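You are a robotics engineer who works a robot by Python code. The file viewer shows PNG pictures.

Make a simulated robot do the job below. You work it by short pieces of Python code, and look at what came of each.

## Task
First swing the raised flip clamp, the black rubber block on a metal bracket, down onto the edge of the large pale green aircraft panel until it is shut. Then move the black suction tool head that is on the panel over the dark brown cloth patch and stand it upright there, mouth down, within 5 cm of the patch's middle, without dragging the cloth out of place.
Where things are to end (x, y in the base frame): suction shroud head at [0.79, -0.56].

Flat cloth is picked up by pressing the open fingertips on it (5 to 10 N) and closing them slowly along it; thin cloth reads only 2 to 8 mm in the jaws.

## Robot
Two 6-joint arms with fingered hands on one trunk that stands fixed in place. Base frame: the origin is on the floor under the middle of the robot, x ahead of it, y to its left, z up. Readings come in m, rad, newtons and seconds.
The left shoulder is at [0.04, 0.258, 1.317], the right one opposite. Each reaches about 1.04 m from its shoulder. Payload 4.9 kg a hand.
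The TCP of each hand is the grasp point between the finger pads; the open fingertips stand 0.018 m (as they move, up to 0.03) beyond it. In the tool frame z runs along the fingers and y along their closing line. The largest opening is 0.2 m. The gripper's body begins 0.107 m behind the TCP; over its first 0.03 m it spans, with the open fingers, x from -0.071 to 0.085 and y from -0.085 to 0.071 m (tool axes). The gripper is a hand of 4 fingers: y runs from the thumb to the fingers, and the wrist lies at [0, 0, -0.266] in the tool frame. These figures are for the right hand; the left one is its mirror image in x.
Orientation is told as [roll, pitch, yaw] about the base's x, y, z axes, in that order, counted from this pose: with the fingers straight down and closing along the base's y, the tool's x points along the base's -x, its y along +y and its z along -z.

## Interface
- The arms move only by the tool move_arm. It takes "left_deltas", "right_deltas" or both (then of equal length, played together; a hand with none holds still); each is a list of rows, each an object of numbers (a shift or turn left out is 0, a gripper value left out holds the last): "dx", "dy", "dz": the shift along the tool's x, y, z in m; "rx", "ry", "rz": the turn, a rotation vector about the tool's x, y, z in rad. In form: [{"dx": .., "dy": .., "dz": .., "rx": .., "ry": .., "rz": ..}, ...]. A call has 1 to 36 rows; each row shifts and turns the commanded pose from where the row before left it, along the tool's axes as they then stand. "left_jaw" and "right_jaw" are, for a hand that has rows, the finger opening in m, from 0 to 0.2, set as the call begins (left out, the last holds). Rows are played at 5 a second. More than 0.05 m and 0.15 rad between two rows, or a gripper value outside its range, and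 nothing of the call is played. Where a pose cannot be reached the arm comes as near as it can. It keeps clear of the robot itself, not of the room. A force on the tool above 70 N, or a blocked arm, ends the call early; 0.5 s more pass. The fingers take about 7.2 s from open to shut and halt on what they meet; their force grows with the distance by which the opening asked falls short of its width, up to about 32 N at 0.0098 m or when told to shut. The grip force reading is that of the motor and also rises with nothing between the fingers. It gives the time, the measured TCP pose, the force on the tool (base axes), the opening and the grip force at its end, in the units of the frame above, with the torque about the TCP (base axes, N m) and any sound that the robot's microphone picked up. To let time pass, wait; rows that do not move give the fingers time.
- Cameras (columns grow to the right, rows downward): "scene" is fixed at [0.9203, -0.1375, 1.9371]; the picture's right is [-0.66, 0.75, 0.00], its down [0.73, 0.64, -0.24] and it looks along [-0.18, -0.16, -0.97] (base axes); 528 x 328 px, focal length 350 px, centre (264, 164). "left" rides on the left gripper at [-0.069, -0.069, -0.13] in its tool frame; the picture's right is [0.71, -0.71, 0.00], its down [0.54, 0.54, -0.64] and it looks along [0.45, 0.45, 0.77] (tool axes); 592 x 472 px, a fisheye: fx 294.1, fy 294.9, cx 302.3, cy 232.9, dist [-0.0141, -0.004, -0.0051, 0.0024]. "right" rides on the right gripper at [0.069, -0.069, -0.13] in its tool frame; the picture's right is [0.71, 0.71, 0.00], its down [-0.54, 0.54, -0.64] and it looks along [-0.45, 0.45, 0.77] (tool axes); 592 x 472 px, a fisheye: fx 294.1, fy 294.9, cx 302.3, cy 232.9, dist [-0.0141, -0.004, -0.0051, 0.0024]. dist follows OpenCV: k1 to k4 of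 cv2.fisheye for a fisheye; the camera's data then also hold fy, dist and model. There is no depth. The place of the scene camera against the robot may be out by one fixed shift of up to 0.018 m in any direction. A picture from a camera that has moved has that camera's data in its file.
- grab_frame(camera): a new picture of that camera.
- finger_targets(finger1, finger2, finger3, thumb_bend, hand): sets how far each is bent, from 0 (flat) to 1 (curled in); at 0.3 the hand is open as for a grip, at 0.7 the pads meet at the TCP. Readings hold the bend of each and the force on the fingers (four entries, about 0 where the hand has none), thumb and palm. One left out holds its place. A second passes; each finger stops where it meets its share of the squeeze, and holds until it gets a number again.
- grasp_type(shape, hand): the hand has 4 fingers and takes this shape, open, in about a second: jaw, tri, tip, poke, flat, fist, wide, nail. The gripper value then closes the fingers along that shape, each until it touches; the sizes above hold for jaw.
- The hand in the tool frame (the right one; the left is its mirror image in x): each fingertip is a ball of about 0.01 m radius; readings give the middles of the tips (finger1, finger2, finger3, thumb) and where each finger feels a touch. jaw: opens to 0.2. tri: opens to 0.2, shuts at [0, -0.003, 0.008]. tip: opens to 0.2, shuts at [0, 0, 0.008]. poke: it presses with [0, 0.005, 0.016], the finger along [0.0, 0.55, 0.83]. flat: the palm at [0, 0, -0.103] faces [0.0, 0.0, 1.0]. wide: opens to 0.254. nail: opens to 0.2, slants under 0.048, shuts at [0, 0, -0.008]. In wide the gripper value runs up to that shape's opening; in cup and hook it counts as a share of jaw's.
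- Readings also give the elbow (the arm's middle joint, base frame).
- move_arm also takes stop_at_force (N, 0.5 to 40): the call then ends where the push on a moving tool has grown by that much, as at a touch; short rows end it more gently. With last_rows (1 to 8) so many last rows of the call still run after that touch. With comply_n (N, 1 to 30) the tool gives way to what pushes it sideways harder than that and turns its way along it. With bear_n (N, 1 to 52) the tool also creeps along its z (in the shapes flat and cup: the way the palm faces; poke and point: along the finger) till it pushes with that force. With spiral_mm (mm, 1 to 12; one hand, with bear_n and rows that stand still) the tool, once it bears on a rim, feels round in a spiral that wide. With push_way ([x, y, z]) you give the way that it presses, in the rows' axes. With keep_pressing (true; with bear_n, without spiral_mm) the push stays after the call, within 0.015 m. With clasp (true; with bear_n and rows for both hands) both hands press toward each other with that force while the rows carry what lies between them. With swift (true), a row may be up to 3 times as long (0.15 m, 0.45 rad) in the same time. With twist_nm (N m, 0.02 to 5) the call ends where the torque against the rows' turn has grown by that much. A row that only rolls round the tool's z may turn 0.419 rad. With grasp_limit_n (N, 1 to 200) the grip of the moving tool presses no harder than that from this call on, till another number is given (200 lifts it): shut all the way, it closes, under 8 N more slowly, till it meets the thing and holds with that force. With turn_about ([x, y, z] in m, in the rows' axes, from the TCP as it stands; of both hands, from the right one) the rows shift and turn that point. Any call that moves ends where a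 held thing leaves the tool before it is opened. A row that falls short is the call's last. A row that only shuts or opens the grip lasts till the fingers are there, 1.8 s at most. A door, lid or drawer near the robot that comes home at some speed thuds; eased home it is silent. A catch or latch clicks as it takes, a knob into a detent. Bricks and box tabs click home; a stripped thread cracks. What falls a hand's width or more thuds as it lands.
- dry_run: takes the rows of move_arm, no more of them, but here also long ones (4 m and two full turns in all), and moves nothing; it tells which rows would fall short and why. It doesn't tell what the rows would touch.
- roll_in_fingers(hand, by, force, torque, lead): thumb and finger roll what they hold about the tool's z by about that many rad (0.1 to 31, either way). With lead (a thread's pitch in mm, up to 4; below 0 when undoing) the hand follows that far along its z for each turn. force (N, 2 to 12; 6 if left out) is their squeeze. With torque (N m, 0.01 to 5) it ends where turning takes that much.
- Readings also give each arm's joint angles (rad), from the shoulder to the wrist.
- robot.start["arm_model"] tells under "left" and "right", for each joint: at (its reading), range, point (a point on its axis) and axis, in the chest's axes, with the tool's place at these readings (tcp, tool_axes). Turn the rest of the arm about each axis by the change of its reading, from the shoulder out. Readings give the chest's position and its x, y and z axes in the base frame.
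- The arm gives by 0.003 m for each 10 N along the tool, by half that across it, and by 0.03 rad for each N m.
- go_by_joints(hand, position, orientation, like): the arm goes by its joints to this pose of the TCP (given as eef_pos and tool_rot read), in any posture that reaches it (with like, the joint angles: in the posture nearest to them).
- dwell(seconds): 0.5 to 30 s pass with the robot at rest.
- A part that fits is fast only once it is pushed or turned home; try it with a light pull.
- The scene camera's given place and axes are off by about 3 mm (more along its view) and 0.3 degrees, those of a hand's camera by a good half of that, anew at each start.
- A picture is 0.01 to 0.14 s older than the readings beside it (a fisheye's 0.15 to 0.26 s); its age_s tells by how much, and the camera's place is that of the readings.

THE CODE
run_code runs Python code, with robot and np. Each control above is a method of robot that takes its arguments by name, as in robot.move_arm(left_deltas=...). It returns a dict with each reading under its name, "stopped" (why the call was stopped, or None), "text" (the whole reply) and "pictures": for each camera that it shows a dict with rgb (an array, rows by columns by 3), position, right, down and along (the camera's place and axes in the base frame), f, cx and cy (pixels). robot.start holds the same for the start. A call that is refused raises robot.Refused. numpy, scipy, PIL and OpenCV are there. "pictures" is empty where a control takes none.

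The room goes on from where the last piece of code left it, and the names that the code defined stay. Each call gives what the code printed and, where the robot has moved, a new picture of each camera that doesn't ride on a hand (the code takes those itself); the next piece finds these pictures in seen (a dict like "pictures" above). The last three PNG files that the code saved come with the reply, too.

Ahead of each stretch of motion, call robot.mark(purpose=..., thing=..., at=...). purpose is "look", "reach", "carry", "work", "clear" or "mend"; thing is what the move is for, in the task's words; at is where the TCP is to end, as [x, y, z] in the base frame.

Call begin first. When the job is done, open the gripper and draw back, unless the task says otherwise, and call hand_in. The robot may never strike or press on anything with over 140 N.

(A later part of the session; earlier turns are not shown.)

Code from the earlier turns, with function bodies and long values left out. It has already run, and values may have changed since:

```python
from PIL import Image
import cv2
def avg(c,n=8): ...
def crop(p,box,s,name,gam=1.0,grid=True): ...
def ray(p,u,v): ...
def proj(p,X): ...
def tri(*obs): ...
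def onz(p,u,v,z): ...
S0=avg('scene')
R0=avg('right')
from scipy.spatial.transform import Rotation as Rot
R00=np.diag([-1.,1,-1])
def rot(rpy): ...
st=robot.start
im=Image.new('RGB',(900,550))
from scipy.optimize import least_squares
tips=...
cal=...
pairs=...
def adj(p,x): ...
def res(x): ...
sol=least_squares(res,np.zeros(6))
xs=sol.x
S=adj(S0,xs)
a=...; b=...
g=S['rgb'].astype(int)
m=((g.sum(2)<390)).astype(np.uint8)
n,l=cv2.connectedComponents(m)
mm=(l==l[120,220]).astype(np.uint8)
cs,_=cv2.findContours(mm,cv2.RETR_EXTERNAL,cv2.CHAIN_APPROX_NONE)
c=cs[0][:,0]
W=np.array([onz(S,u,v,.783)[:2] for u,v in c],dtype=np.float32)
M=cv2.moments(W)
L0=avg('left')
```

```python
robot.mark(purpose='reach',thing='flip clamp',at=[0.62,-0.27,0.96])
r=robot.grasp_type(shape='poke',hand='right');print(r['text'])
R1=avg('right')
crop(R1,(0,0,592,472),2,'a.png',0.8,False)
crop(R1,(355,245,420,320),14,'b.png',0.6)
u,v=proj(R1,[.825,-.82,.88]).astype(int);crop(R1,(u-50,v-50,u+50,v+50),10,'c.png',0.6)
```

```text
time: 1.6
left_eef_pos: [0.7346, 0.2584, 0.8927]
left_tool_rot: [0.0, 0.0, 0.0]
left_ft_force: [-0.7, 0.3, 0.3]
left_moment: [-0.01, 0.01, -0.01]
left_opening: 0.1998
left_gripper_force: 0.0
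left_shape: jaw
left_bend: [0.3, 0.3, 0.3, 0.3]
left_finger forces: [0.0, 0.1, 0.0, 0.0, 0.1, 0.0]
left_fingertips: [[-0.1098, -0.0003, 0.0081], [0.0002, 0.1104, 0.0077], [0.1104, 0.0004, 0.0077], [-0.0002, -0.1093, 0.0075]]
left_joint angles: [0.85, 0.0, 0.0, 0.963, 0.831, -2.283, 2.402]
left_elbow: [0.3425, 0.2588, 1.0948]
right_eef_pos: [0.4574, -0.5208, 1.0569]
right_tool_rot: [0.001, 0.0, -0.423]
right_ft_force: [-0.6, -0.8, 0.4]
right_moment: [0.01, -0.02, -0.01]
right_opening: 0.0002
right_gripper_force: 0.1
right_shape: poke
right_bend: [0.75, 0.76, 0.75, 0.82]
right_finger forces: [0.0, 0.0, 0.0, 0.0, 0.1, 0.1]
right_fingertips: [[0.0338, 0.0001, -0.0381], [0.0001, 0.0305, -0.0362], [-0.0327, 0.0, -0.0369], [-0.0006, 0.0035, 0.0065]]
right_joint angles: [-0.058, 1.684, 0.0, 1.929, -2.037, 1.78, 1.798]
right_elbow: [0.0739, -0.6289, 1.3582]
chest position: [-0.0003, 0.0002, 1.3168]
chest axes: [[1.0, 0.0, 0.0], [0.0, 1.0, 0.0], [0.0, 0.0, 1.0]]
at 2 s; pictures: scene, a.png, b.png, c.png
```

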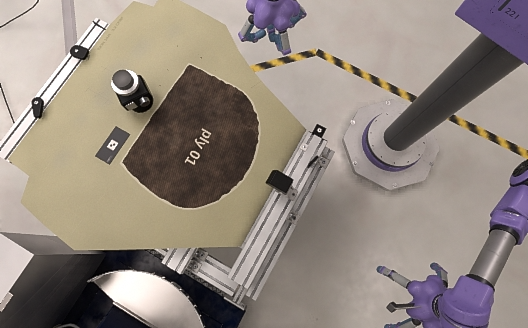

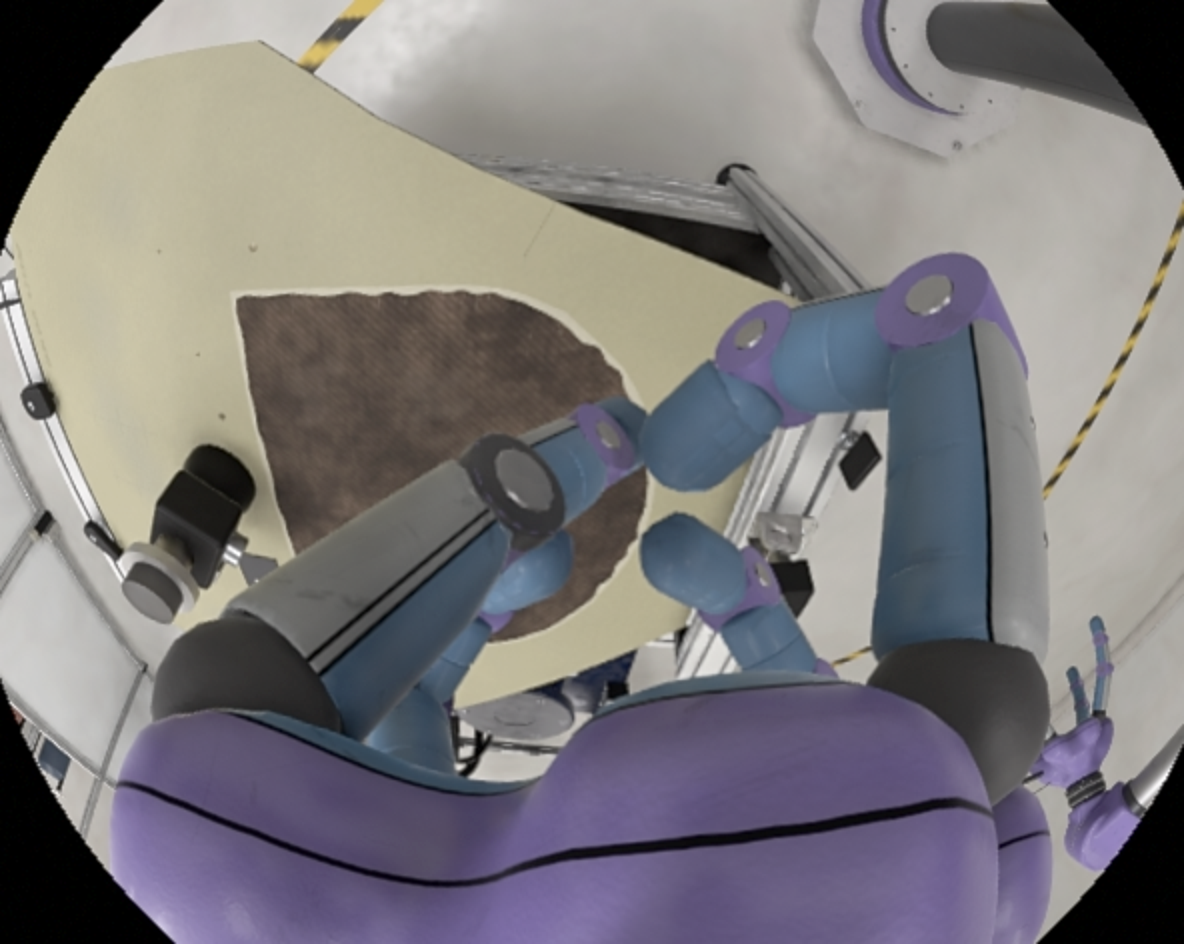

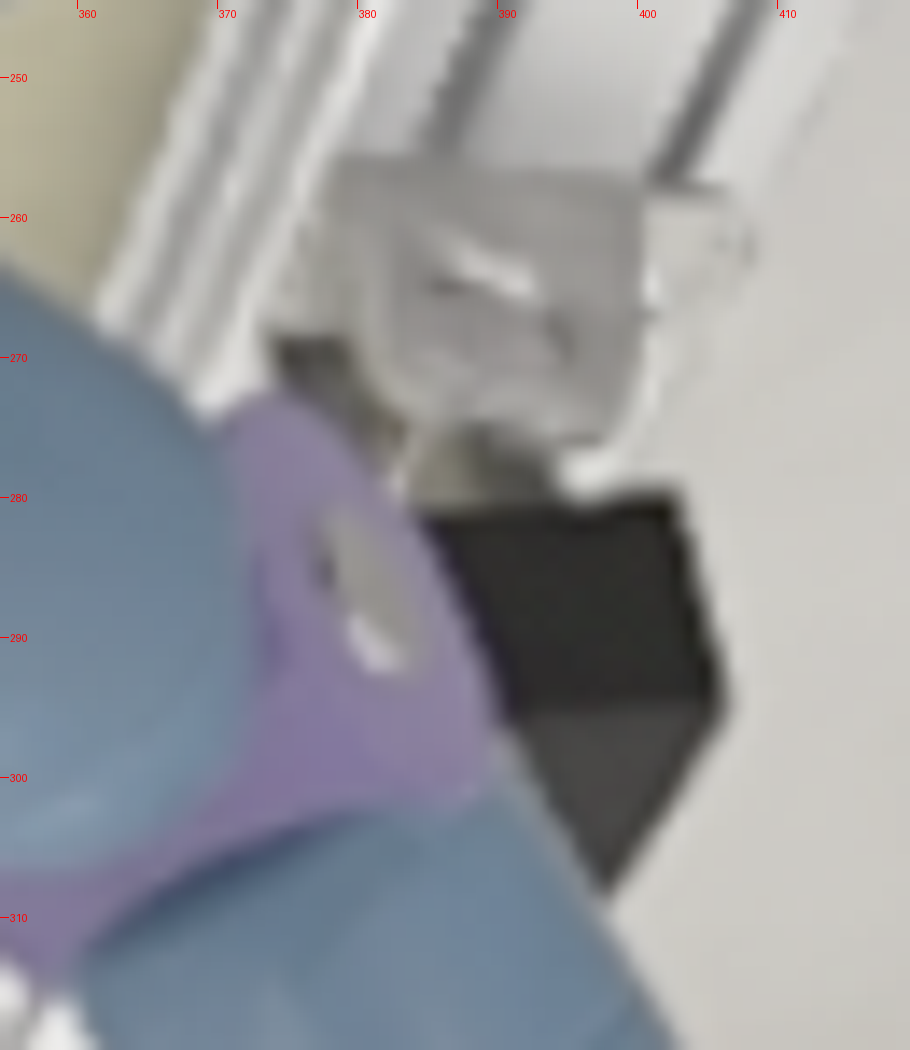

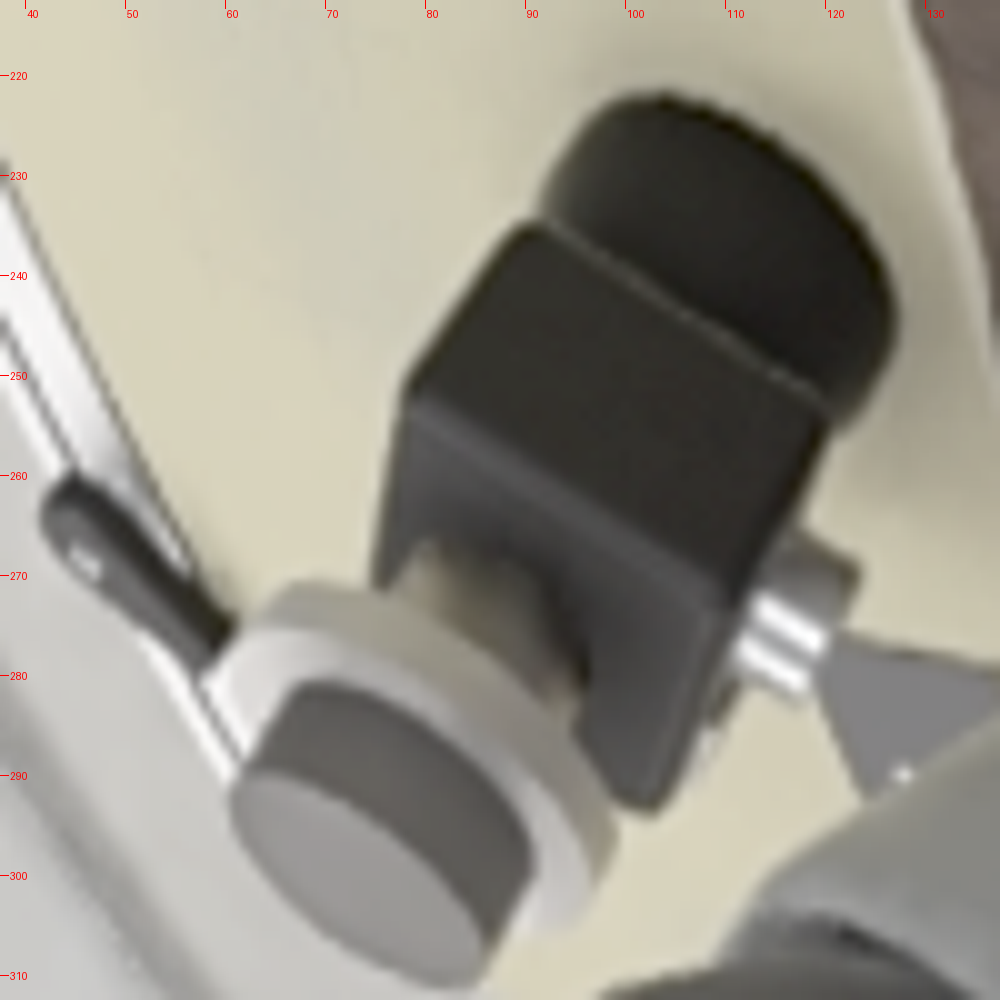

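```python
print('top',tri((S,121.3,78),(R1,73,300.5)))
print('flange top',tri((S,124,81.3),(R1,77,290.5)))
print('box top corners',tri((S,139,74.5),(R1,78,252)),tri((S,148.5,92),(R1,110,273)),tri((S,123,105.5),(R1,103,293.5)))
print('spot',tri((S,159.5,85),(R1,110.5,207.5)))
print('patch corner',tri((S,190,65),(R1,117.5,148)))
print('tag corner',tri((S,115.7,125.5),(R1,117,275)))
print('block rear',tri((S,292.5,179),(R1,406.5,294.5)),tri((S,285.5,192.5),(R1,396.5,310.5)))
ang=np.radians(12.7);U=np.array([np.cos(ang),np.sin(ang),0]);N=np.array([np.sin(ang),-np.cos(ang),0]);Z=np.array([0,0,1.])
def unz(X): return np.array([X@U,X@N,X[2]]).round(4)
def W(u,n,z): return u*U+n*N+z*Z
def onpl(p,u,v,nrm,d):
    o,e=ray(p,u,v);return o+e*(d-o@nrm)/(e@nrm)
for X in [[0.7093,-0.2749,0.8671],[0.7582,-0.2629,0.8669]]: print(unz(np.array(X)))
for uv in [(379.5,296.5),(369,283),(403,279.5),(406.5,294.5)]: print('block side',unz(onpl(R1,*uv,U,.6315)))
for uv in [(378,255.5),(400.5,257.5),(373,268.5)]: print('bracket base',unz(onz(R1,*uv,.755)))
for uv in [(378,255.5),(400.5,257.5),(383,274),(398,276),(392,266),(386,263)]: print('bracket side',unz(onpl(R1,*uv,U,.625)))
AM=robot.start['arm_model']['right'];CH=np.array(st['chest position'])
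def fk(q,full=False):
    Rm=np.eye(3);t=np.zeros(3);pts=[]
    for i in range(7):
        a=np.array(AM['axis'][i]);p=np.array(AM['point'][i]);pts.append(Rm@p+t+CH)
        if np.linalg.norm(a)<.5: continue
        Ri=Rot.from_rotvec(a/np.linalg.norm(a)*(q[i]-AM['at'][i])).as_matrix()
        t=Rm@(p-Ri@p)+t;Rm=Rm@Ri
    X=Rm@np.array(AM['tcp'])+t+CH;T=Rm@np.array(AM['tool_axes']).T
    return (X,T,pts) if full else (X,T)
lo=np.array([a[0] for a in AM['range']]);hi=np.array([a[1] for a in AM['range']]);hi[2]=1e-6
def ik(X,T,q0):
    def f(q):
        x,t=fk(q);return np.r_[x-X,0.3*Rot.from_matrix(t@T.T).as_rotvec()]
    s=least_squares(f,np.clip(q0,lo+1e-9,hi-1e-9),bounds=(lo,hi));return s.x,np.linalg.norm(s.fun)
SH=np.array([.04,-.2581,0])+CH
for e in [.035,.2,.4,.6,.8,1]:
    q=np.array([0,1.,0,e,0,0,0]);X,T,pts=fk(q,True);print(e,np.linalg.norm(pts[5]-SH),np.linalg.norm(X-SH))
```

```text
top (array([ 0.8279, -0.8103,  0.9656]), [0.0005, 0.0005])
flange top (array([ 0.8278, -0.812 ,  0.9429]), [0.0013, 0.0013])
box top corners (array([ 0.7743, -0.822 ,  0.8986]), [0.0008, 0.0008]) (array([ 0.7971, -0.7526,  0.9008]), [0.0013, 0.0013]) (array([ 0.8842, -0.7841,  0.8959]), [0.0024, 0.0024])
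spot (array([ 0.7408, -0.7996,  0.8004]), [0.0002, 0.0002])
patch corner (array([ 0.6107, -0.7793,  0.7982]), [0.0037, 0.0037])
tag corner (array([ 0.9493, -0.8043,  0.7985]), [0.0002, 0.0002])
block rear (array([ 0.6966, -0.2178,  0.8592]), [0.0006, 0.0006]) (array([ 0.7452, -0.207 ,  0.8609]), [0.0019, 0.0019])
[0.6315 0.4241 0.8671]
[0.6819 0.4232 0.8669]
block side [0.6315 0.4245 0.8674]
block side [0.6315 0.4401 0.8361]
block side [0.6315 0.3643 0.821 ]
block side [0.6315 0.3664 0.8595]
bracket base [0.6339 0.4052 0.755 ]
bracket base [0.6336 0.3521 0.755 ]
bracket base [0.6739 0.4037 0.755 ]
bracket side [0.625  0.4101 0.7647]
bracket side [0.625  0.3579 0.7643]
bracket side [0.625  0.4096 0.8161]
bracket side [0.625  0.3775 0.8185]
bracket side [0.625  0.3846 0.7919]
bracket side [0.625  0.3964 0.7847]
0.035 0.7720777753893676 1.0377499383259006
0.2 0.7737350086192212 1.038511228295577
0.4 0.7686961968278195 1.0307052027371946
0.6 0.7559847543353131 1.0134292571849488
0.8 0.7357280992089418 0.9868993749723687
1 0.7081293423412718 0.9514533298625836
at 2 s; pictures: none, as the robot has not moved
```

```python
print('wing',unz(tri((S,317,156),(R1,440,228))[0]),unz(tri((S,307.5,166.5),(R1,426,244.5))[0]))
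def pose(r): return np.array(r['right_eef_pos']),rot(r['right_tool_rot'])
def rows(X0,T0,poses):
    out=[]
    for X,T in poses:
        d=T0.T@(X-X0);w=Rot.from_matrix(T0.T@T).as_rotvec()
        out.append(dict(zip(['dx','dy','dz','rx','ry','rz'],map(float,np.r_[d,w]))));X0,T0=X,T
    return out
def line(X0,T0,X1,T1,n,ease=False):
    w=Rot.from_matrix(T0.T@T1).as_rotvec();s=np.arange(1,n+1)/n
    if ease: s=0.5*s+0.5*(3*s**2-2*s**3)
    return [(X0+(X1-X0)*k,T0@Rot.from_rotvec(w*k).as_matrix()) for k in s]
def show(r):
    print('stopped',r['stopped']);print('\n'.join(l for l in r['text'].split('\n') if not l.startswith(('left','chest'))))
def Tc(tilt): return Rot.from_rotvec(-U*np.radians(tilt)).as_matrix()@rot([0,0,ang-np.pi/2])
print(Tc(25))
q=np.array(r['right_joint angles'])
for X,T in [(W(.60,.345,.93),Tc(22)),(W(.655,.335,.845),Tc(25)),(W(.655,.44,.81),Tc(10))]:
    q,e=ik(X,T,q);print(q.round(2),round(e,4),fk(q,True)[2][3].round(2))
X0,T0=pose(r)
rw=rows(X0,T0,line(X0,T0,W(.60,.345,.93),Tc(22),13,True))
print(robot.dry_run(right_deltas=rw)['text'])
```

```text
wing [0.5086 0.3308 0.8028] [0.5548 0.341  0.7987]
[[-1.99248327e-01  9.75534544e-01  9.29110207e-02]
 [ 8.84134554e-01  2.19846204e-01 -4.12278713e-01]
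 [-4.22618262e-01 -7.65801659e-17 -9.06307787e-01]]
[ 0.1   0.66  0.    2.01 -2.86  1.86  2.56] 0.2663 [ 0.1  -0.49  1.03]
[ 0.25  0.31  0.    1.5  -2.86  1.5   2.3 ] 0.296 [ 0.16 -0.37  0.98]
[ 0.45  0.34  0.    1.17 -2.86  1.55  2.25] 0.2074 [ 0.22 -0.38  1.01]
right hand would fall short: row 5, 6, 7, 8, 9, 10, 11, 12, 13 (row 5: joint 2 at its end (1 is at the shoulder); short by 0.022 m and 0.052 rad; no clear posture reaches the last pose from here; it does with the tool turned by [-0.052, 0.244, -0.105] rad about the base axes)
right fingertips at the last pose, as now bent (base frame): [[0.651, -0.16, 0.952], [0.688, -0.184, 0.963], [0.665, -0.22, 0.976], [0.665, -0.206, 0.924]]
at 2 s; pictures: scene
```

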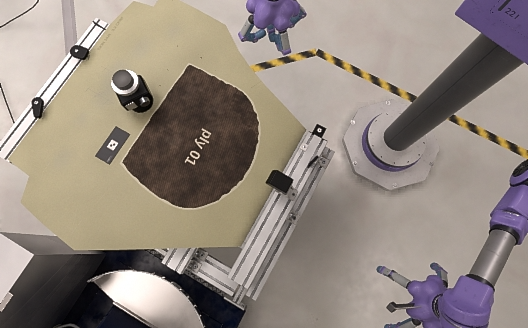

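```python
qn=np.array(r['right_joint angles'])
def allik(X,T,n=25):
    rng=np.random.default_rng(0);out=[]
    for i in range(n):
        q0=rng.uniform(lo,hi);q0[:4]=[.7,.2,0,1.0]
        q,e=ik(X,T,q0)
        if e<1e-3 and not any(np.abs(q-o).max()<.05 for o in out): out.append(q)
    return sorted(out,key=lambda q:q[4])
for X,T in [(W(.60,.345,.93),Tc(22)),(W(.655,.335,.845),Tc(25)),(W(.655,.44,.81),Tc(10))]:
    print(X.round(3))
    for q in allik(X,T,14): print('  ',q.round(2),fk(q,True)[2][3].round(2))
def Th(az,dn,roll=0):
    az,dn=np.radians([az,dn]);z=np.array([np.cos(az)*np.cos(dn),np.sin(az)*np.cos(dn),-np.sin(dn)]);y=np.array([-np.sin(az),np.cos(az),0]);
    return np.c_[np.cross(y,z),y,z]@Rot.from_rotvec([0,0,np.radians(roll)]).as_matrix()
T=Th(-35,22)
for X in [np.array([.828,-.811,.917])-T[:,2]*k for k in (.012,.05,.13)]+[np.array([.79,-.56,.90])]:
    print(X.round(3))
    for q in allik(X,T,10): print('  ',q.round(2),fk(q,True)[2][3].round(2))
```

```text
[ 0.661 -0.205  0.93 ]
   [ 0.59 -0.32  0.    1.39  0.25 -2.45  0.63] [ 0.26 -0.14  1.04]
   [ 0.59 -0.32  0.    1.39  1.5   2.45  1.89] [ 0.26 -0.14  1.04]
[ 0.713 -0.183  0.845]
   [ 0.71 -0.3   0.    0.97  0.02 -2.05  0.58] [ 0.3  -0.15  1.07]
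   [ 0.71 -0.3   0.    0.97  1.79  2.05  2.35] [ 0.3  -0.15  1.07]
[ 0.736 -0.285  0.81 ]
   [ 0.78 -0.03  0.    0.86  0.45 -1.96  0.43] [ 0.33 -0.25  1.08]
   [ 0.78 -0.03  0.    0.86  2.31  1.96  2.29] [ 0.33 -0.25  1.08]
[ 0.819 -0.805  0.921]
   [ 0.81  0.58  0.    0.47  0.04 -0.25 -1.07] [ 0.29 -0.46  1.12]
[ 0.79  -0.784  0.936]
   [ 0.56  0.63  0.    0.87  0.1  -0.47 -0.87] [ 0.23 -0.48  1.08]
[ 0.729 -0.742  0.966]
   [ 0.25  0.76  0.    1.33  0.17 -0.73 -0.56] [ 0.14 -0.51  1.06]
[ 0.79 -0.56  0.9 ]
   [ 0.35  0.32  0.    1.3  -0.29 -0.81 -0.47] [ 0.19 -0.38  0.99]
   [0.35 0.32 0.   1.3  2.42 0.81 2.25] [ 0.19 -0.38  0.99]
at 2 s; pictures: none, as the robot has not moved
```

```python
Xv,Tv=W(.61,.345,.93),Tc(20)
qv,e=ik(Xv,Tv,np.array([.59,-.32,0,1.39,.25,-2.45,.63]));print(qv,e)
for s in np.linspace(0,1,11):
    X,T,pts=fk(qn+(qv-qn)*s,True);d=Xv-X0;k=np.clip((X-X0)@d/(d@d),0,1)
    print(X.round(2),T[:,2].round(2),pts[5].round(2),pts[3].round(2),np.linalg.norm(X-X0-k*d).round(2))
def rpy(T): return Rot.from_matrix(T@R00.T).as_euler('xyz')
print(rpy(Tv))
```

```text
[ 6.28359254e-01 -2.97441183e-01  1.00000000e-09  1.35114224e+00
  3.26648120e-01 -2.46237759e+00  6.66940588e-01] 9.153670468203352e-08
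[ 0.46 -0.52  1.06] [ 0.  0. -1.] [ 0.46 -0.52  1.32] [ 0.07 -0.63  1.36] 0.0
[ 0.56 -0.46  1.07] [ 0.36  0.33 -0.87] [ 0.46 -0.54  1.3 ] [ 0.07 -0.63  1.29] 0.06
[ 0.65 -0.42  1.13] [ 0.68  0.52 -0.52] [ 0.47 -0.55  1.26] [ 0.08 -0.62  1.22] 0.16
[ 0.72 -0.43  1.21] [ 0.88  0.46 -0.07] [ 0.49 -0.55  1.23] [ 0.1  -0.59  1.15] 0.27
[ 0.76 -0.49  1.26] [0.95 0.16 0.26] [ 0.51 -0.53  1.19] [ 0.12 -0.55  1.09] 0.35
[ 0.78 -0.57  1.25] [ 0.91 -0.25  0.34] [ 0.54 -0.5   1.16] [ 0.15 -0.5   1.05] 0.37
[ 0.78 -0.6   1.17] [ 0.8  -0.59  0.14] [ 0.57 -0.45  1.13] [ 0.18 -0.44  1.02] 0.34
[ 0.77 -0.57  1.06] [ 0.65 -0.72 -0.23] [ 0.6  -0.38  1.12] [ 0.22 -0.37  1.  ] 0.29
[ 0.75 -0.47  0.97] [ 0.47 -0.65 -0.6 ] [ 0.62 -0.3   1.12] [ 0.24 -0.29  1.  ] 0.22
[ 0.71 -0.34  0.92] [ 0.27 -0.47 -0.84] [ 0.64 -0.21  1.14] [ 0.26 -0.22  1.02] 0.12
[ 0.67 -0.2   0.93] [ 0.08 -0.33 -0.94] [ 0.65 -0.11  1.18] [ 0.28 -0.15  1.05] 0.0
[-1.11022302e-16 -3.49065850e-01 -1.34913951e+00]
at 2 s; pictures: none, as the robot has not moved
```

```python
Xv,Tv=W(.61,.345,.97),Tc(15)
qv,e=ik(Xv,Tv,qv);print(qv,e)
robot.mark(purpose='reach',thing='flip clamp',at=Xv.round(3).tolist())
try:
    r=robot.go_by_joints(hand='right',position=Xv.tolist(),orientation=rpy(Tv).tolist(),like=qv.round(3).tolist());show(r)
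    R2=avg('right');crop(R2,(0,0,592,472),2,'a.png',0.8,False)
    u,v=proj(R2,W(.655,.39,.81)).astype(int);crop(R2,(u-70,v-70,u+70,v+70),7,'b.png',0.7)
except robot.Refused as ex: print(ex)
```

```text
[ 6.89268821e-01 -2.59708026e-01  1.00000000e-09  1.38869675e+00
  6.53915824e-01 -2.72491915e+00  8.68476523e-01] 9.062276348515565e-05
stopped None
time: 11.4
right_eef_pos: [0.6713, -0.2013, 0.9699]
right_tool_rot: [0.005, -0.266, -1.348]
right_ft_force: [-0.4, 0.9, 0.4]
right_moment: [-0.01, 0.01, -0.01]
right_opening: 0.0002
right_gripper_force: 0.0
right_shape: poke
right_bend: [0.75, 0.75, 0.75, 0.81]
right_finger forces: [0.0, 0.0, 0.0, 0.0, 0.1, 0.1]
right_fingertips: [[0.034, 0.0001, -0.0387], [-0.0007, 0.0342, -0.0393], [-0.0343, -0.0005, -0.0387], [-0.0002, 0.0003, 0.008]]
right_joint angles: [0.686, -0.262, 0.0, 1.393, 0.642, -2.717, 0.86]
right_elbow: [0.2933, -0.1627, 1.0605]
at 11 s; pictures: scene, a.png, b.png
```

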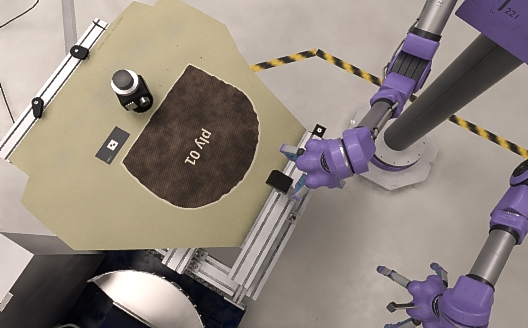

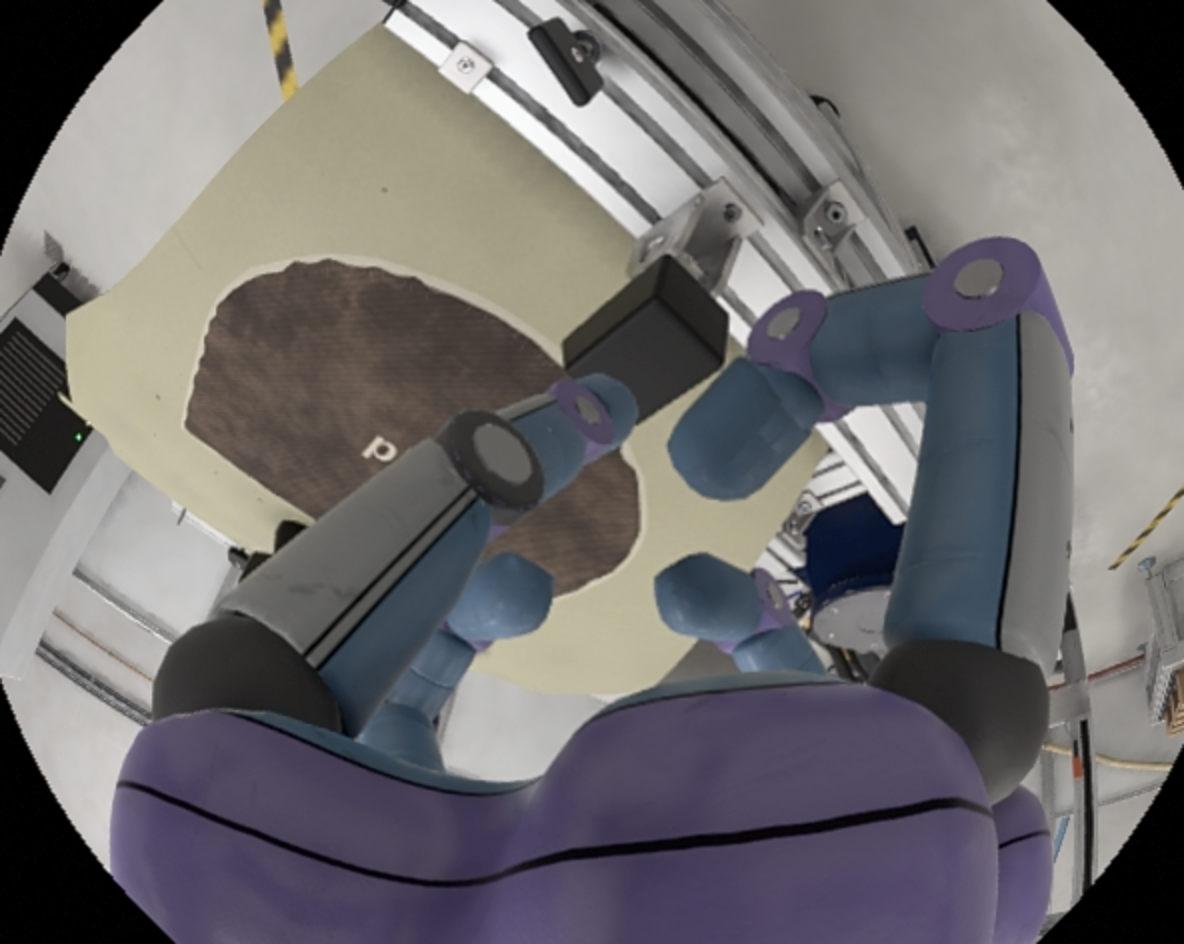

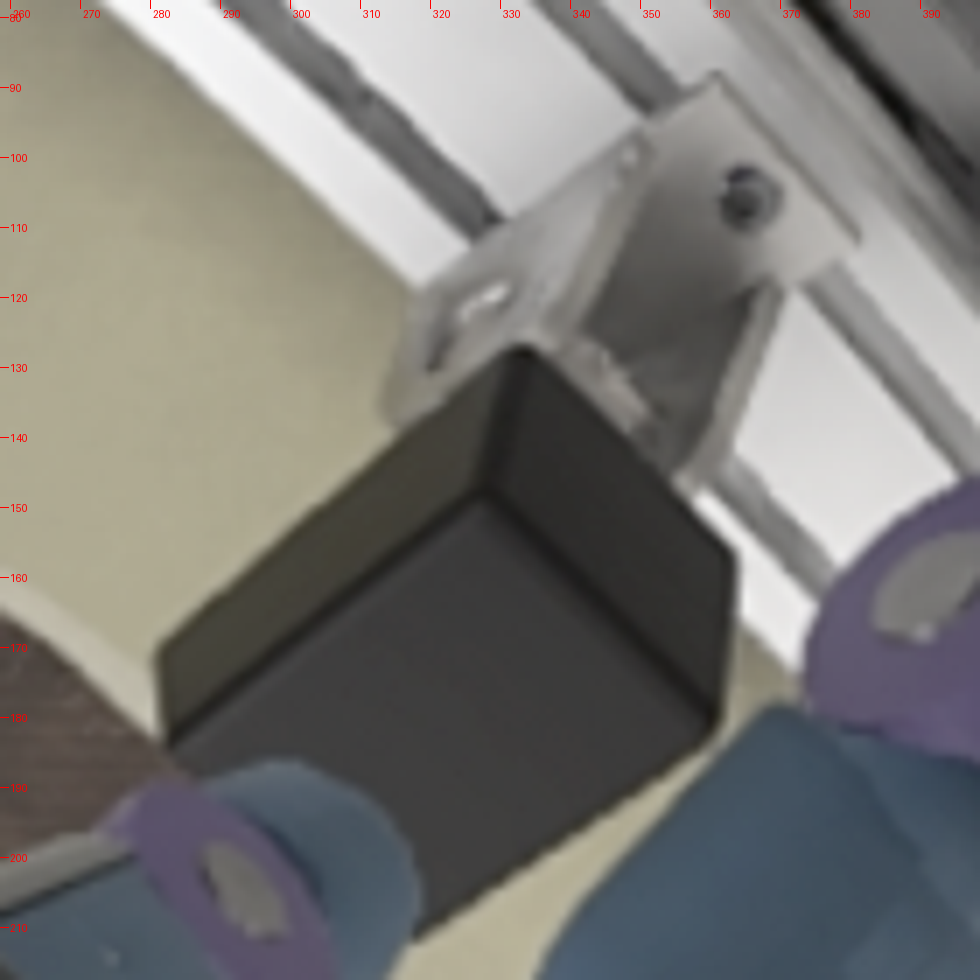

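```python
def tu(*o):
    X,e=tri(*o);return unz(X),e
print('top rear near',tu((R1,406.5,294.5),(R2,327.5,148)))
print('bot rear near',tu((R1,403,279.5),(R2,333,126)))
print('top rear far',tu((R1,396.5,310.5),(R2,361.5,181)))
print('top front near',tu((R0,379.5,296.5),(R2,282,184.5)))
print('bot front near',tu((R0,369,283),(R2,280.5,170.5)))
print('slot ends',tu((R0,385.5,262),(R2,330,118.5)),tu((R0,395,269.5),(R2,320.5,130)))
print('plate rear',tu((R0,407,258),(R2,361,88)))
print('plate top',tu((R0,397,276),(R2,314,138)))
print('sq',tu((R0,410.5,200),(R2,232.5,32.5)))
print('panel spot',tu((R0,348,188.5),(R2,192,94.7)))
print('panel corner',tu((R0,403.5,151.5),(R2,191,13)))
print('p',tri((R0,228.7,245.4),(R2,190,223.5)))
for uv in [(313,135),(315,139),(318,119),(350,97),(341,126),(343,128)]: print(uv,unz(onpl(R2,*uv,U,.636)))
for uv in [(369,119),(361,144),(357,148)]: print(uv,unz(onpl(R2,*uv,U,.674)))
for uv in [(378,255.5),(380,269),(385,275),(398,276),(400.5,270),(400.5,257.5)]: print(uv,unz(onpl(R0,*uv,U,.635)))
crop(R2,(300,80,390,160),12,'a.png',0.8)
```

```text
top rear near (array([0.6334, 0.3651, 0.8577]), [0.0002, 0.0002])
bot rear near (array([0.6329, 0.3632, 0.8196]), [0.0001, 0.0001])
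top rear far (array([0.6833, 0.3656, 0.858 ]), [0.0018, 0.0018])
top front near (array([0.6327, 0.4243, 0.8668]), [0.0005, 0.0005])
bot front near (array([0.6332, 0.439 , 0.8339]), [0.0004, 0.0004])
slot ends (array([0.6435, 0.3857, 0.762 ]), [0.0003, 0.0003]) (array([0.6296, 0.3817, 0.8026]), [0.005, 0.005])
plate rear (array([0.6381, 0.3334, 0.7505]), [0.0008, 0.0008])
plate top (array([0.6259, 0.3833, 0.8231]), [0.0045, 0.0045])
sq (array([0.4877, 0.3876, 0.7577]), [0.0008, 0.0008])
panel spot (array([0.4927, 0.5051, 0.7427]), [0.0009, 0.0009])
panel corner (array([0.4147, 0.4172, 0.7183]), [0.0036, 0.0036])
p (array([ 0.7624, -0.5557,  0.7833]), [0.0002, 0.0002])
(313, 135) [0.636  0.3999 0.7957]
(315, 139) [0.636  0.3935 0.8106]
(318, 119) [0.636  0.3996 0.7574]
(350, 97) [0.636  0.3475 0.7634]
(341, 126) [0.636  0.3548 0.8244]
(343, 128) [0.636  0.3515 0.832 ]
(369, 119) [0.674  0.3506 0.7575]
(361, 144) [0.674  0.3614 0.8039]
(357, 148) [0.674  0.3669 0.807 ]
(378, 255.5) [0.635  0.4045 0.7536]
(380, 269) [0.635  0.4079 0.793 ]
(385, 275) [0.635  0.4001 0.8086]
(398, 276) [0.635  0.3712 0.8088]
(400.5, 270) [0.635  0.361  0.7912]
(400.5, 257.5) [0.635  0.351  0.7532]
at 11 s; pictures: a.png
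```

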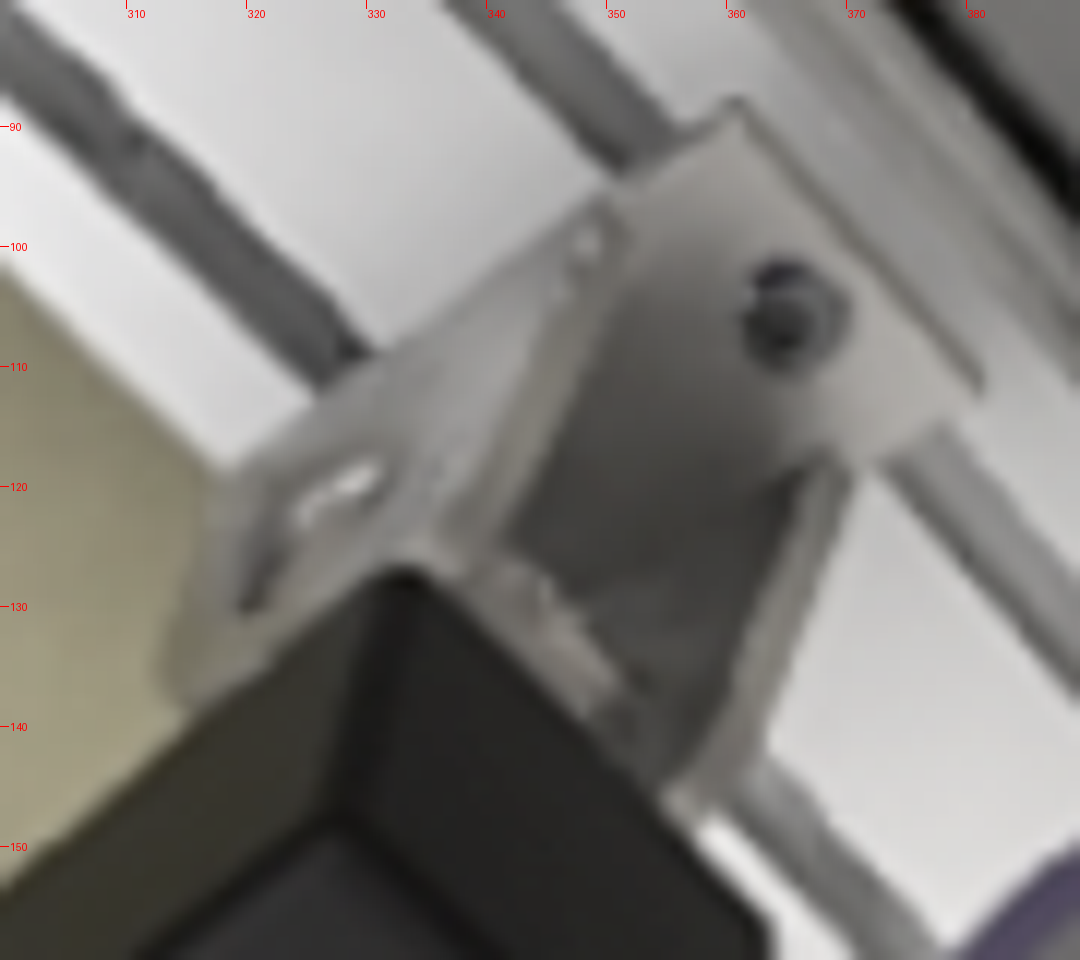

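```python
HN,HZ=.383,.789
def tipat(th,a=-.020,b=.055):
    t=np.radians(th-10);return W(.658,HN+a*np.cos(t)+b*np.sin(t),HZ-a*np.sin(t)+b*np.cos(t))
def cp(th):
    T=Tc(25-12*np.clip(th/100,0,1));return tipat(th)-T[:,2]*.008,T
def bez(X0,T0,C,X1,T1,n):
    w=Rot.from_matrix(T0.T@T1).as_rotvec();s=np.arange(1,n+1)/n;s=0.5*s+0.5*(3*s**2-2*s**3)
    from math import comb
    Pn=[X0]+list(C)+[X1];m=len(Pn)-1
    return [(sum(comb(m,i)*k**i*(1-k)**(m-i)*Pn[i] for i in range(m+1)),T0@Rot.from_rotvec(w*k).as_matrix()) for k in s]
X0,T0=pose(r);Tp=Tc(25);Xp=W(.658,.343,.839)-Tp[:,2]*.008
pa=bez(X0,T0,[W(.655,.322,.87)],Xp,Tp,8);arc=[cp(t) for t in range(0,115,8)]
d=robot.dry_run(right_deltas=rows(X0,T0,pa+arc));print(d['text'])
if 'every row' in d['text']:
    robot.mark(purpose='reach',thing='flip clamp',at=Xp.round(3).tolist())
    r=robot.move_arm(right_deltas=rows(X0,T0,pa));show(r)
    if r['stopped'] is None and np.linalg.norm(r['right_ft_force'])<4:
        robot.mark(purpose='work',thing='flip clamp',at=cp(100)[0].round(3).tolist())
        r=robot.move_arm(right_deltas=rows(Xp,Tp,arc),stop_at_force=14);show(r)
    X,T=pose(r);print('tip',unz(X+T@np.array(r['right_fingertips'][3])))
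    R3=avg('right');crop(R3,(0,0,592,472),2,'a.png',0.7,False)
```

```text
right hand would fall short: row 2, 3, 4, 5, 6, 7, 8 (row 2: the arm would meet the robot's body; short by 0.009 m and 0.0 rad; another posture of the arm reaches the last pose)
right fingertips at the last pose, as now bent (base frame): [[0.728, -0.244, 0.835], [0.768, -0.269, 0.842], [0.742, -0.308, 0.85], [0.737, -0.286, 0.797]]
at 11 s; pictures: scene
```

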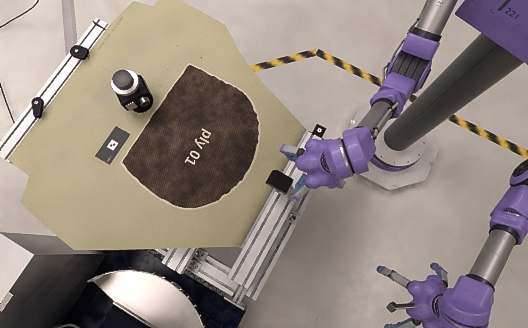

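```python
def cp(th):
    T=Tc(17-4*np.clip(th/100,0,1));return tipat(th)-T[:,2]*.008,T
X0,T0=pose(r);Tp=Tc(17);Xp=W(.658,.344,.839)-Tp[:,2]*.008
pa=bez(X0,T0,[W(.655,.331,.87)],Xp,Tp,8);arc=[cp(t) for t in range(0,115,8)]
d=robot.dry_run(right_deltas=rows(X0,T0,pa+arc));print(d['text'])
if 'every row' in d['text']:
    robot.mark(purpose='reach',thing='flip clamp',at=Xp.round(3).tolist())
    r=robot.move_arm(right_deltas=rows(X0,T0,pa));show(r)
    if r['stopped'] is None and np.linalg.norm(r['right_ft_force'])<4:
        robot.mark(purpose='work',thing='flip clamp',at=cp(100)[0].round(3).tolist())
        r=robot.move_arm(right_deltas=rows(Xp,Tp,arc),stop_at_force=14);show(r)
    X,T=pose(r);print('tip',unz(X+T@np.array(r['right_fingertips'][3])))
    R3=avg('right');crop(R3,(0,0,592,472),2,'a.png',0.7,False)
```

```text
every row is in reach
right fingertips at the last pose, as now bent (base frame): [[0.728, -0.244, 0.835], [0.768, -0.269, 0.842], [0.742, -0.309, 0.85], [0.737, -0.286, 0.797]]
stopped None
time: 13.4
right_eef_pos: [0.7173, -0.19, 0.845]
right_tool_rot: [-0.006, -0.291, -1.347]
right_ft_force: [0.5, 0.0, 0.4]
right_moment: [-0.03, 0.0, 0.0]
right_opening: 0.0002
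right_gripper_force: 0.1
right_shape: poke
right_bend: [0.75, 0.75, 0.75, 0.81]
right_finger forces: [0.0, 0.0, 0.1, 0.0, 0.0, 0.0]
right_fingertips: [[0.034, 0.0001, -0.0387], [-0.0007, 0.0342, -0.0393], [-0.0343, -0.0005, -0.0387], [-0.0002, 0.0003, 0.008]]
right_joint angles: [0.737, -0.232, 0.0, 0.983, 0.253, -2.108, 0.588]
right_elbow: [0.3094, -0.1694, 1.0732]
right joints allow a turn about the tool's z of: [2.269, -3.491]
stopped stopped in row 15 (right hand): the force on the tool changed by as much as was asked; the commanded pose now lies on the row's line, as far along as the tool got
time: 19.0
right_eef_pos: [0.7362, -0.2839, 0.818]
right_tool_rot: [-0.003, -0.228, -1.35]
right_ft_force: [0.2, 0.0, 1.9]
right_moment: [0.0, 0.01, 0.01]
right_opening: 0.0002
right_gripper_force: 0.1
right_shape: poke
right_bend: [0.75, 0.75, 0.75, 0.81]
right_finger forces: [0.0, 0.0, 0.1, 0.0, 2.2, 0.0]
right_fingertips: [[0.034, 0.0001, -0.0387], [-0.0007, 0.0342, -0.0393], [-0.0343, -0.0005, -0.0387], [-0.0002, 0.0003, 0.008]]
right_touch: [-, -, -, [0.0055, -0.0008, 0.0193]]
right_joint angles: [0.78, -0.052, 0.0, 0.878, 0.389, -1.977, 0.447]
right_elbow: [0.3274, -0.2392, 1.0738]
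right joints allow a turn about the tool's z of: [2.443, -3.316]
stopped in row 15 (right hand): the force on the tool changed by as much as was asked; the commanded pose now lies on the row's line, as far along as the tool got
tip [0.656  0.4408 0.8103]
at 19 s; pictures: scene, a.png
```

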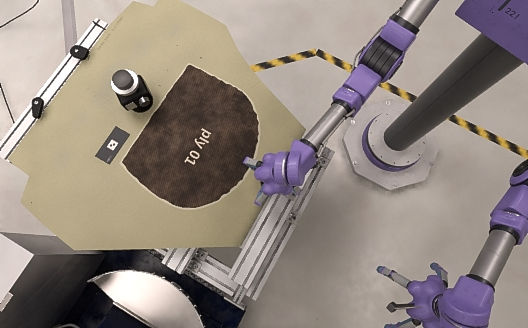

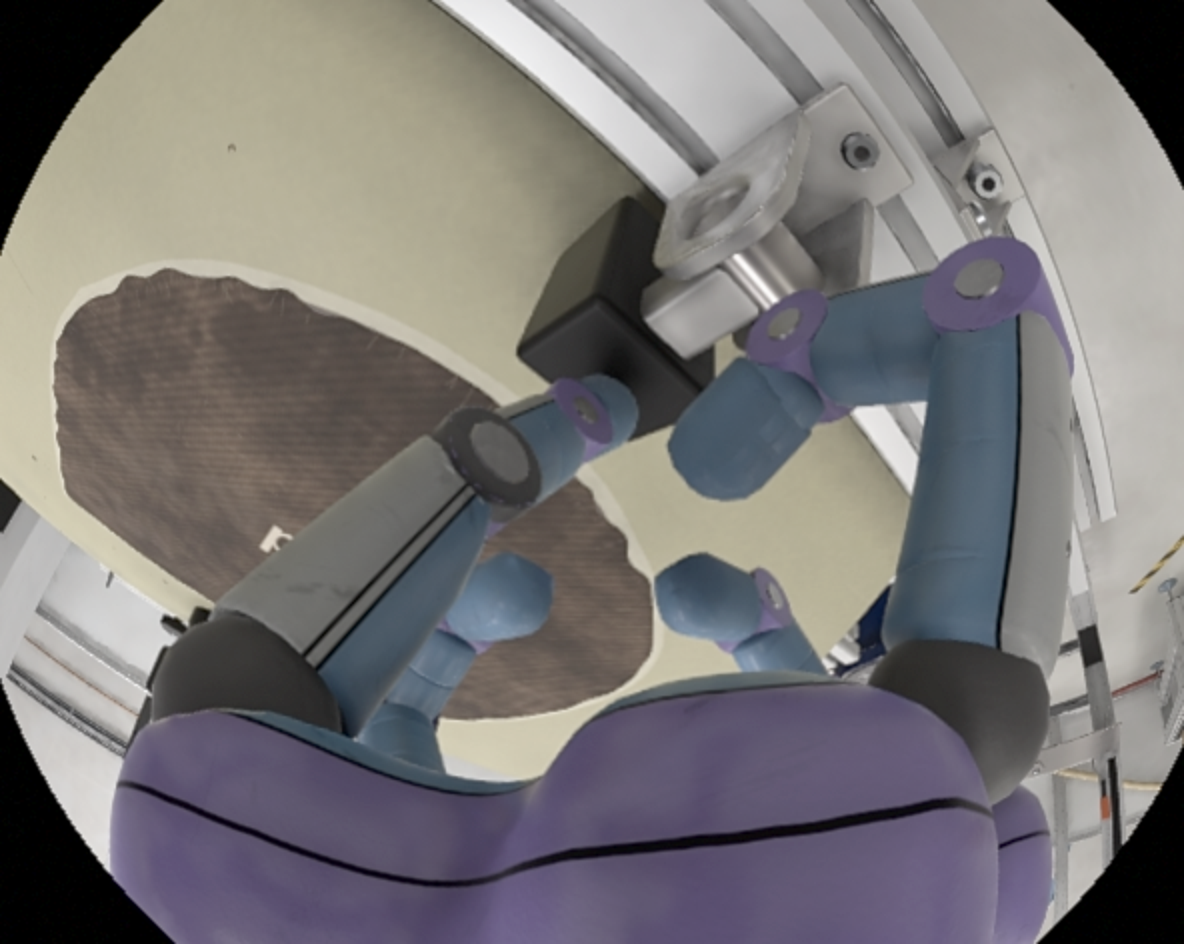

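```python
for uv in [(259,176),(299.5,148),(314,98),(281,126)]: print(uv,unz(onpl(R3,*uv,U,.633)))
print('spot',tu((R3,116,73.5),(R2,192,94.7),(R0,348,188.5)))
print('screw',tu((R3,429,77),(R2,364.5,106)))
crop(R3,(240,60,420,230),6,'a.png',0.5)
```

```text
(259, 176) [0.633  0.4617 0.7854]
(299.5, 148) [0.633  0.4212 0.7931]
(314, 98) [0.633  0.4242 0.7157]
(281, 126) [0.633  0.4632 0.7149]
spot (array([0.4922, 0.5048, 0.7433]), [0.0009, 0.0014, 0.0006])
screw (array([0.6563, 0.3435, 0.7578]), [0.0006, 0.0006])
at 19 s; pictures: a.png
```

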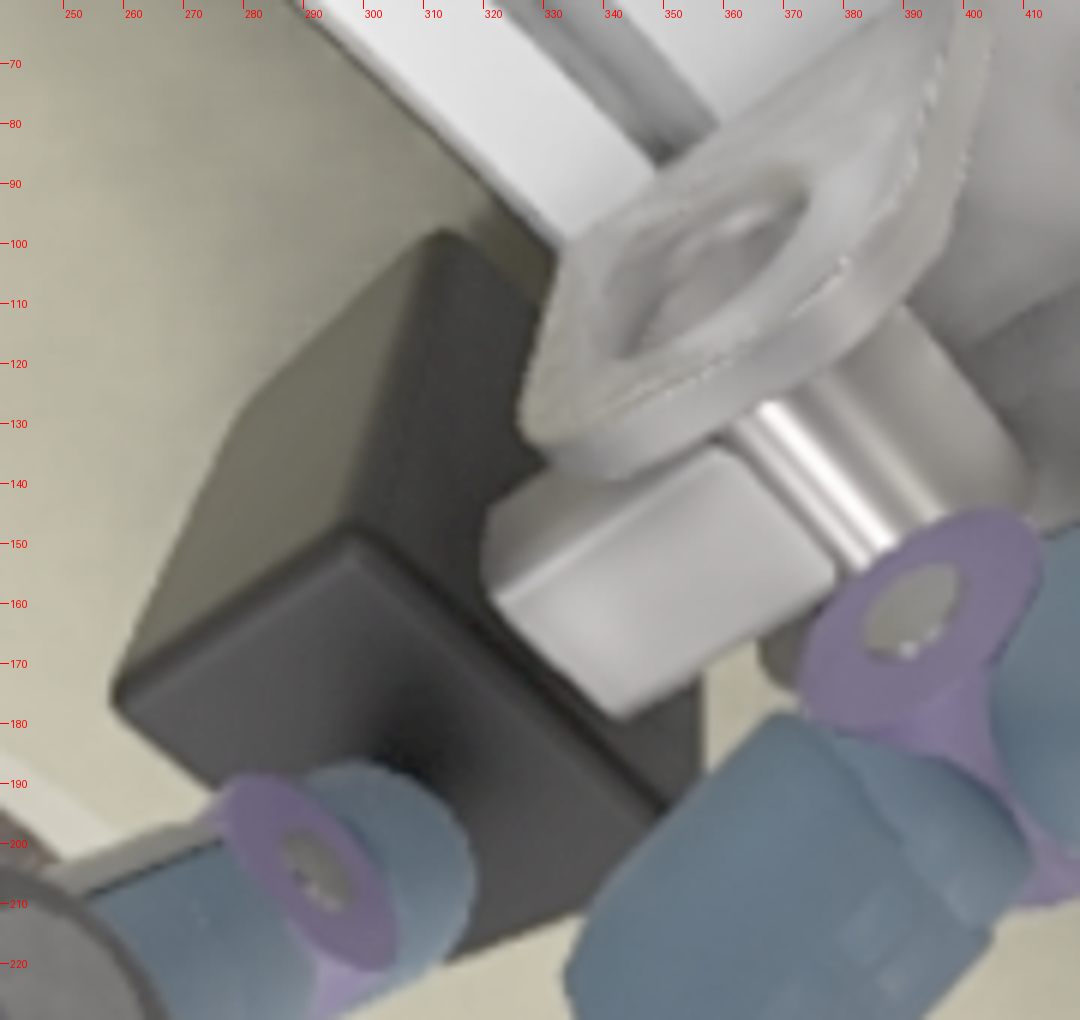

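```python
HC=np.array([.828,-.811,.956]);Tg=Th(-35,22);Xpre=HC-Tg[:,2]*.125
X0,T0=pose(r)
pa=bez(X0,T0,[X0+[-.005,0,.15],Xpre+[-.06,.15,0]],Xpre,Tg,24)
rw=rows(X0,T0,pa);d=robot.dry_run(right_deltas=rw);print(d['text'])
print(max(np.linalg.norm([w['dx'],w['dy'],w['dz']]) for w in rw),max(np.linalg.norm([w['rx'],w['ry'],w['rz']]) for w in rw))
print(robot.dry_run(right_deltas=rw+[{'dz':.02}]*5+[{'dz':.005}]*7)['text'])
if 'every row' in d['text']:
    robot.mark(purpose='reach',thing='suction tool head',at=Xpre.round(3).tolist())
    r=robot.move_arm(right_deltas=rw);show(r)
    if r['stopped'] is None:
        R4=avg('right');crop(R4,(0,0,592,472),2,'a.png',0.7,False)
        S4=adj(avg('scene'),xs);crop(S4,(240,145,320,215),10,'b.png',0.7)
```

```text
every row is in reach
right fingertips at the last pose, as now bent (base frame): [[0.693, -0.715, 0.984], [0.723, -0.695, 1.015], [0.714, -0.73, 1.047], [0.739, -0.748, 0.997]]
0.03194004096314619 0.06210436389265899
every row is in reach
right fingertips at the last pose, as now bent (base frame): [[0.796, -0.787, 0.932], [0.826, -0.767, 0.964], [0.817, -0.802, 0.995], [0.842, -0.819, 0.946]]
stopped None
time: 24.2
right_eef_pos: [0.7344, -0.7441, 0.9987]
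right_tool_rot: [-0.001, -1.179, -0.611]
right_ft_force: [-0.8, 0.6, 0.9]
right_moment: [-0.03, -0.04, -0.02]
right_opening: 0.0002
right_gripper_force: 0.1
right_shape: poke
right_bend: [0.75, 0.75, 0.75, 0.79]
right_finger forces: [0.0, 0.0, 0.1, 0.1, 0.1, 0.1]
right_fingertips: [[0.034, 0.0001, -0.0387], [-0.0007, 0.0342, -0.0393], [-0.0343, -0.0005, -0.0387], [-0.0002, 0.0003, 0.008]]
right_joint angles: [0.272, 0.789, 0.0, 1.37, 0.257, -0.808, -0.581]
right_elbow: [0.1405, -0.5194, 1.0727]
right joints allow a turn about the tool's z of: [3.491, -2.443]
at 24 s; pictures: scene, a.png, b.png
```

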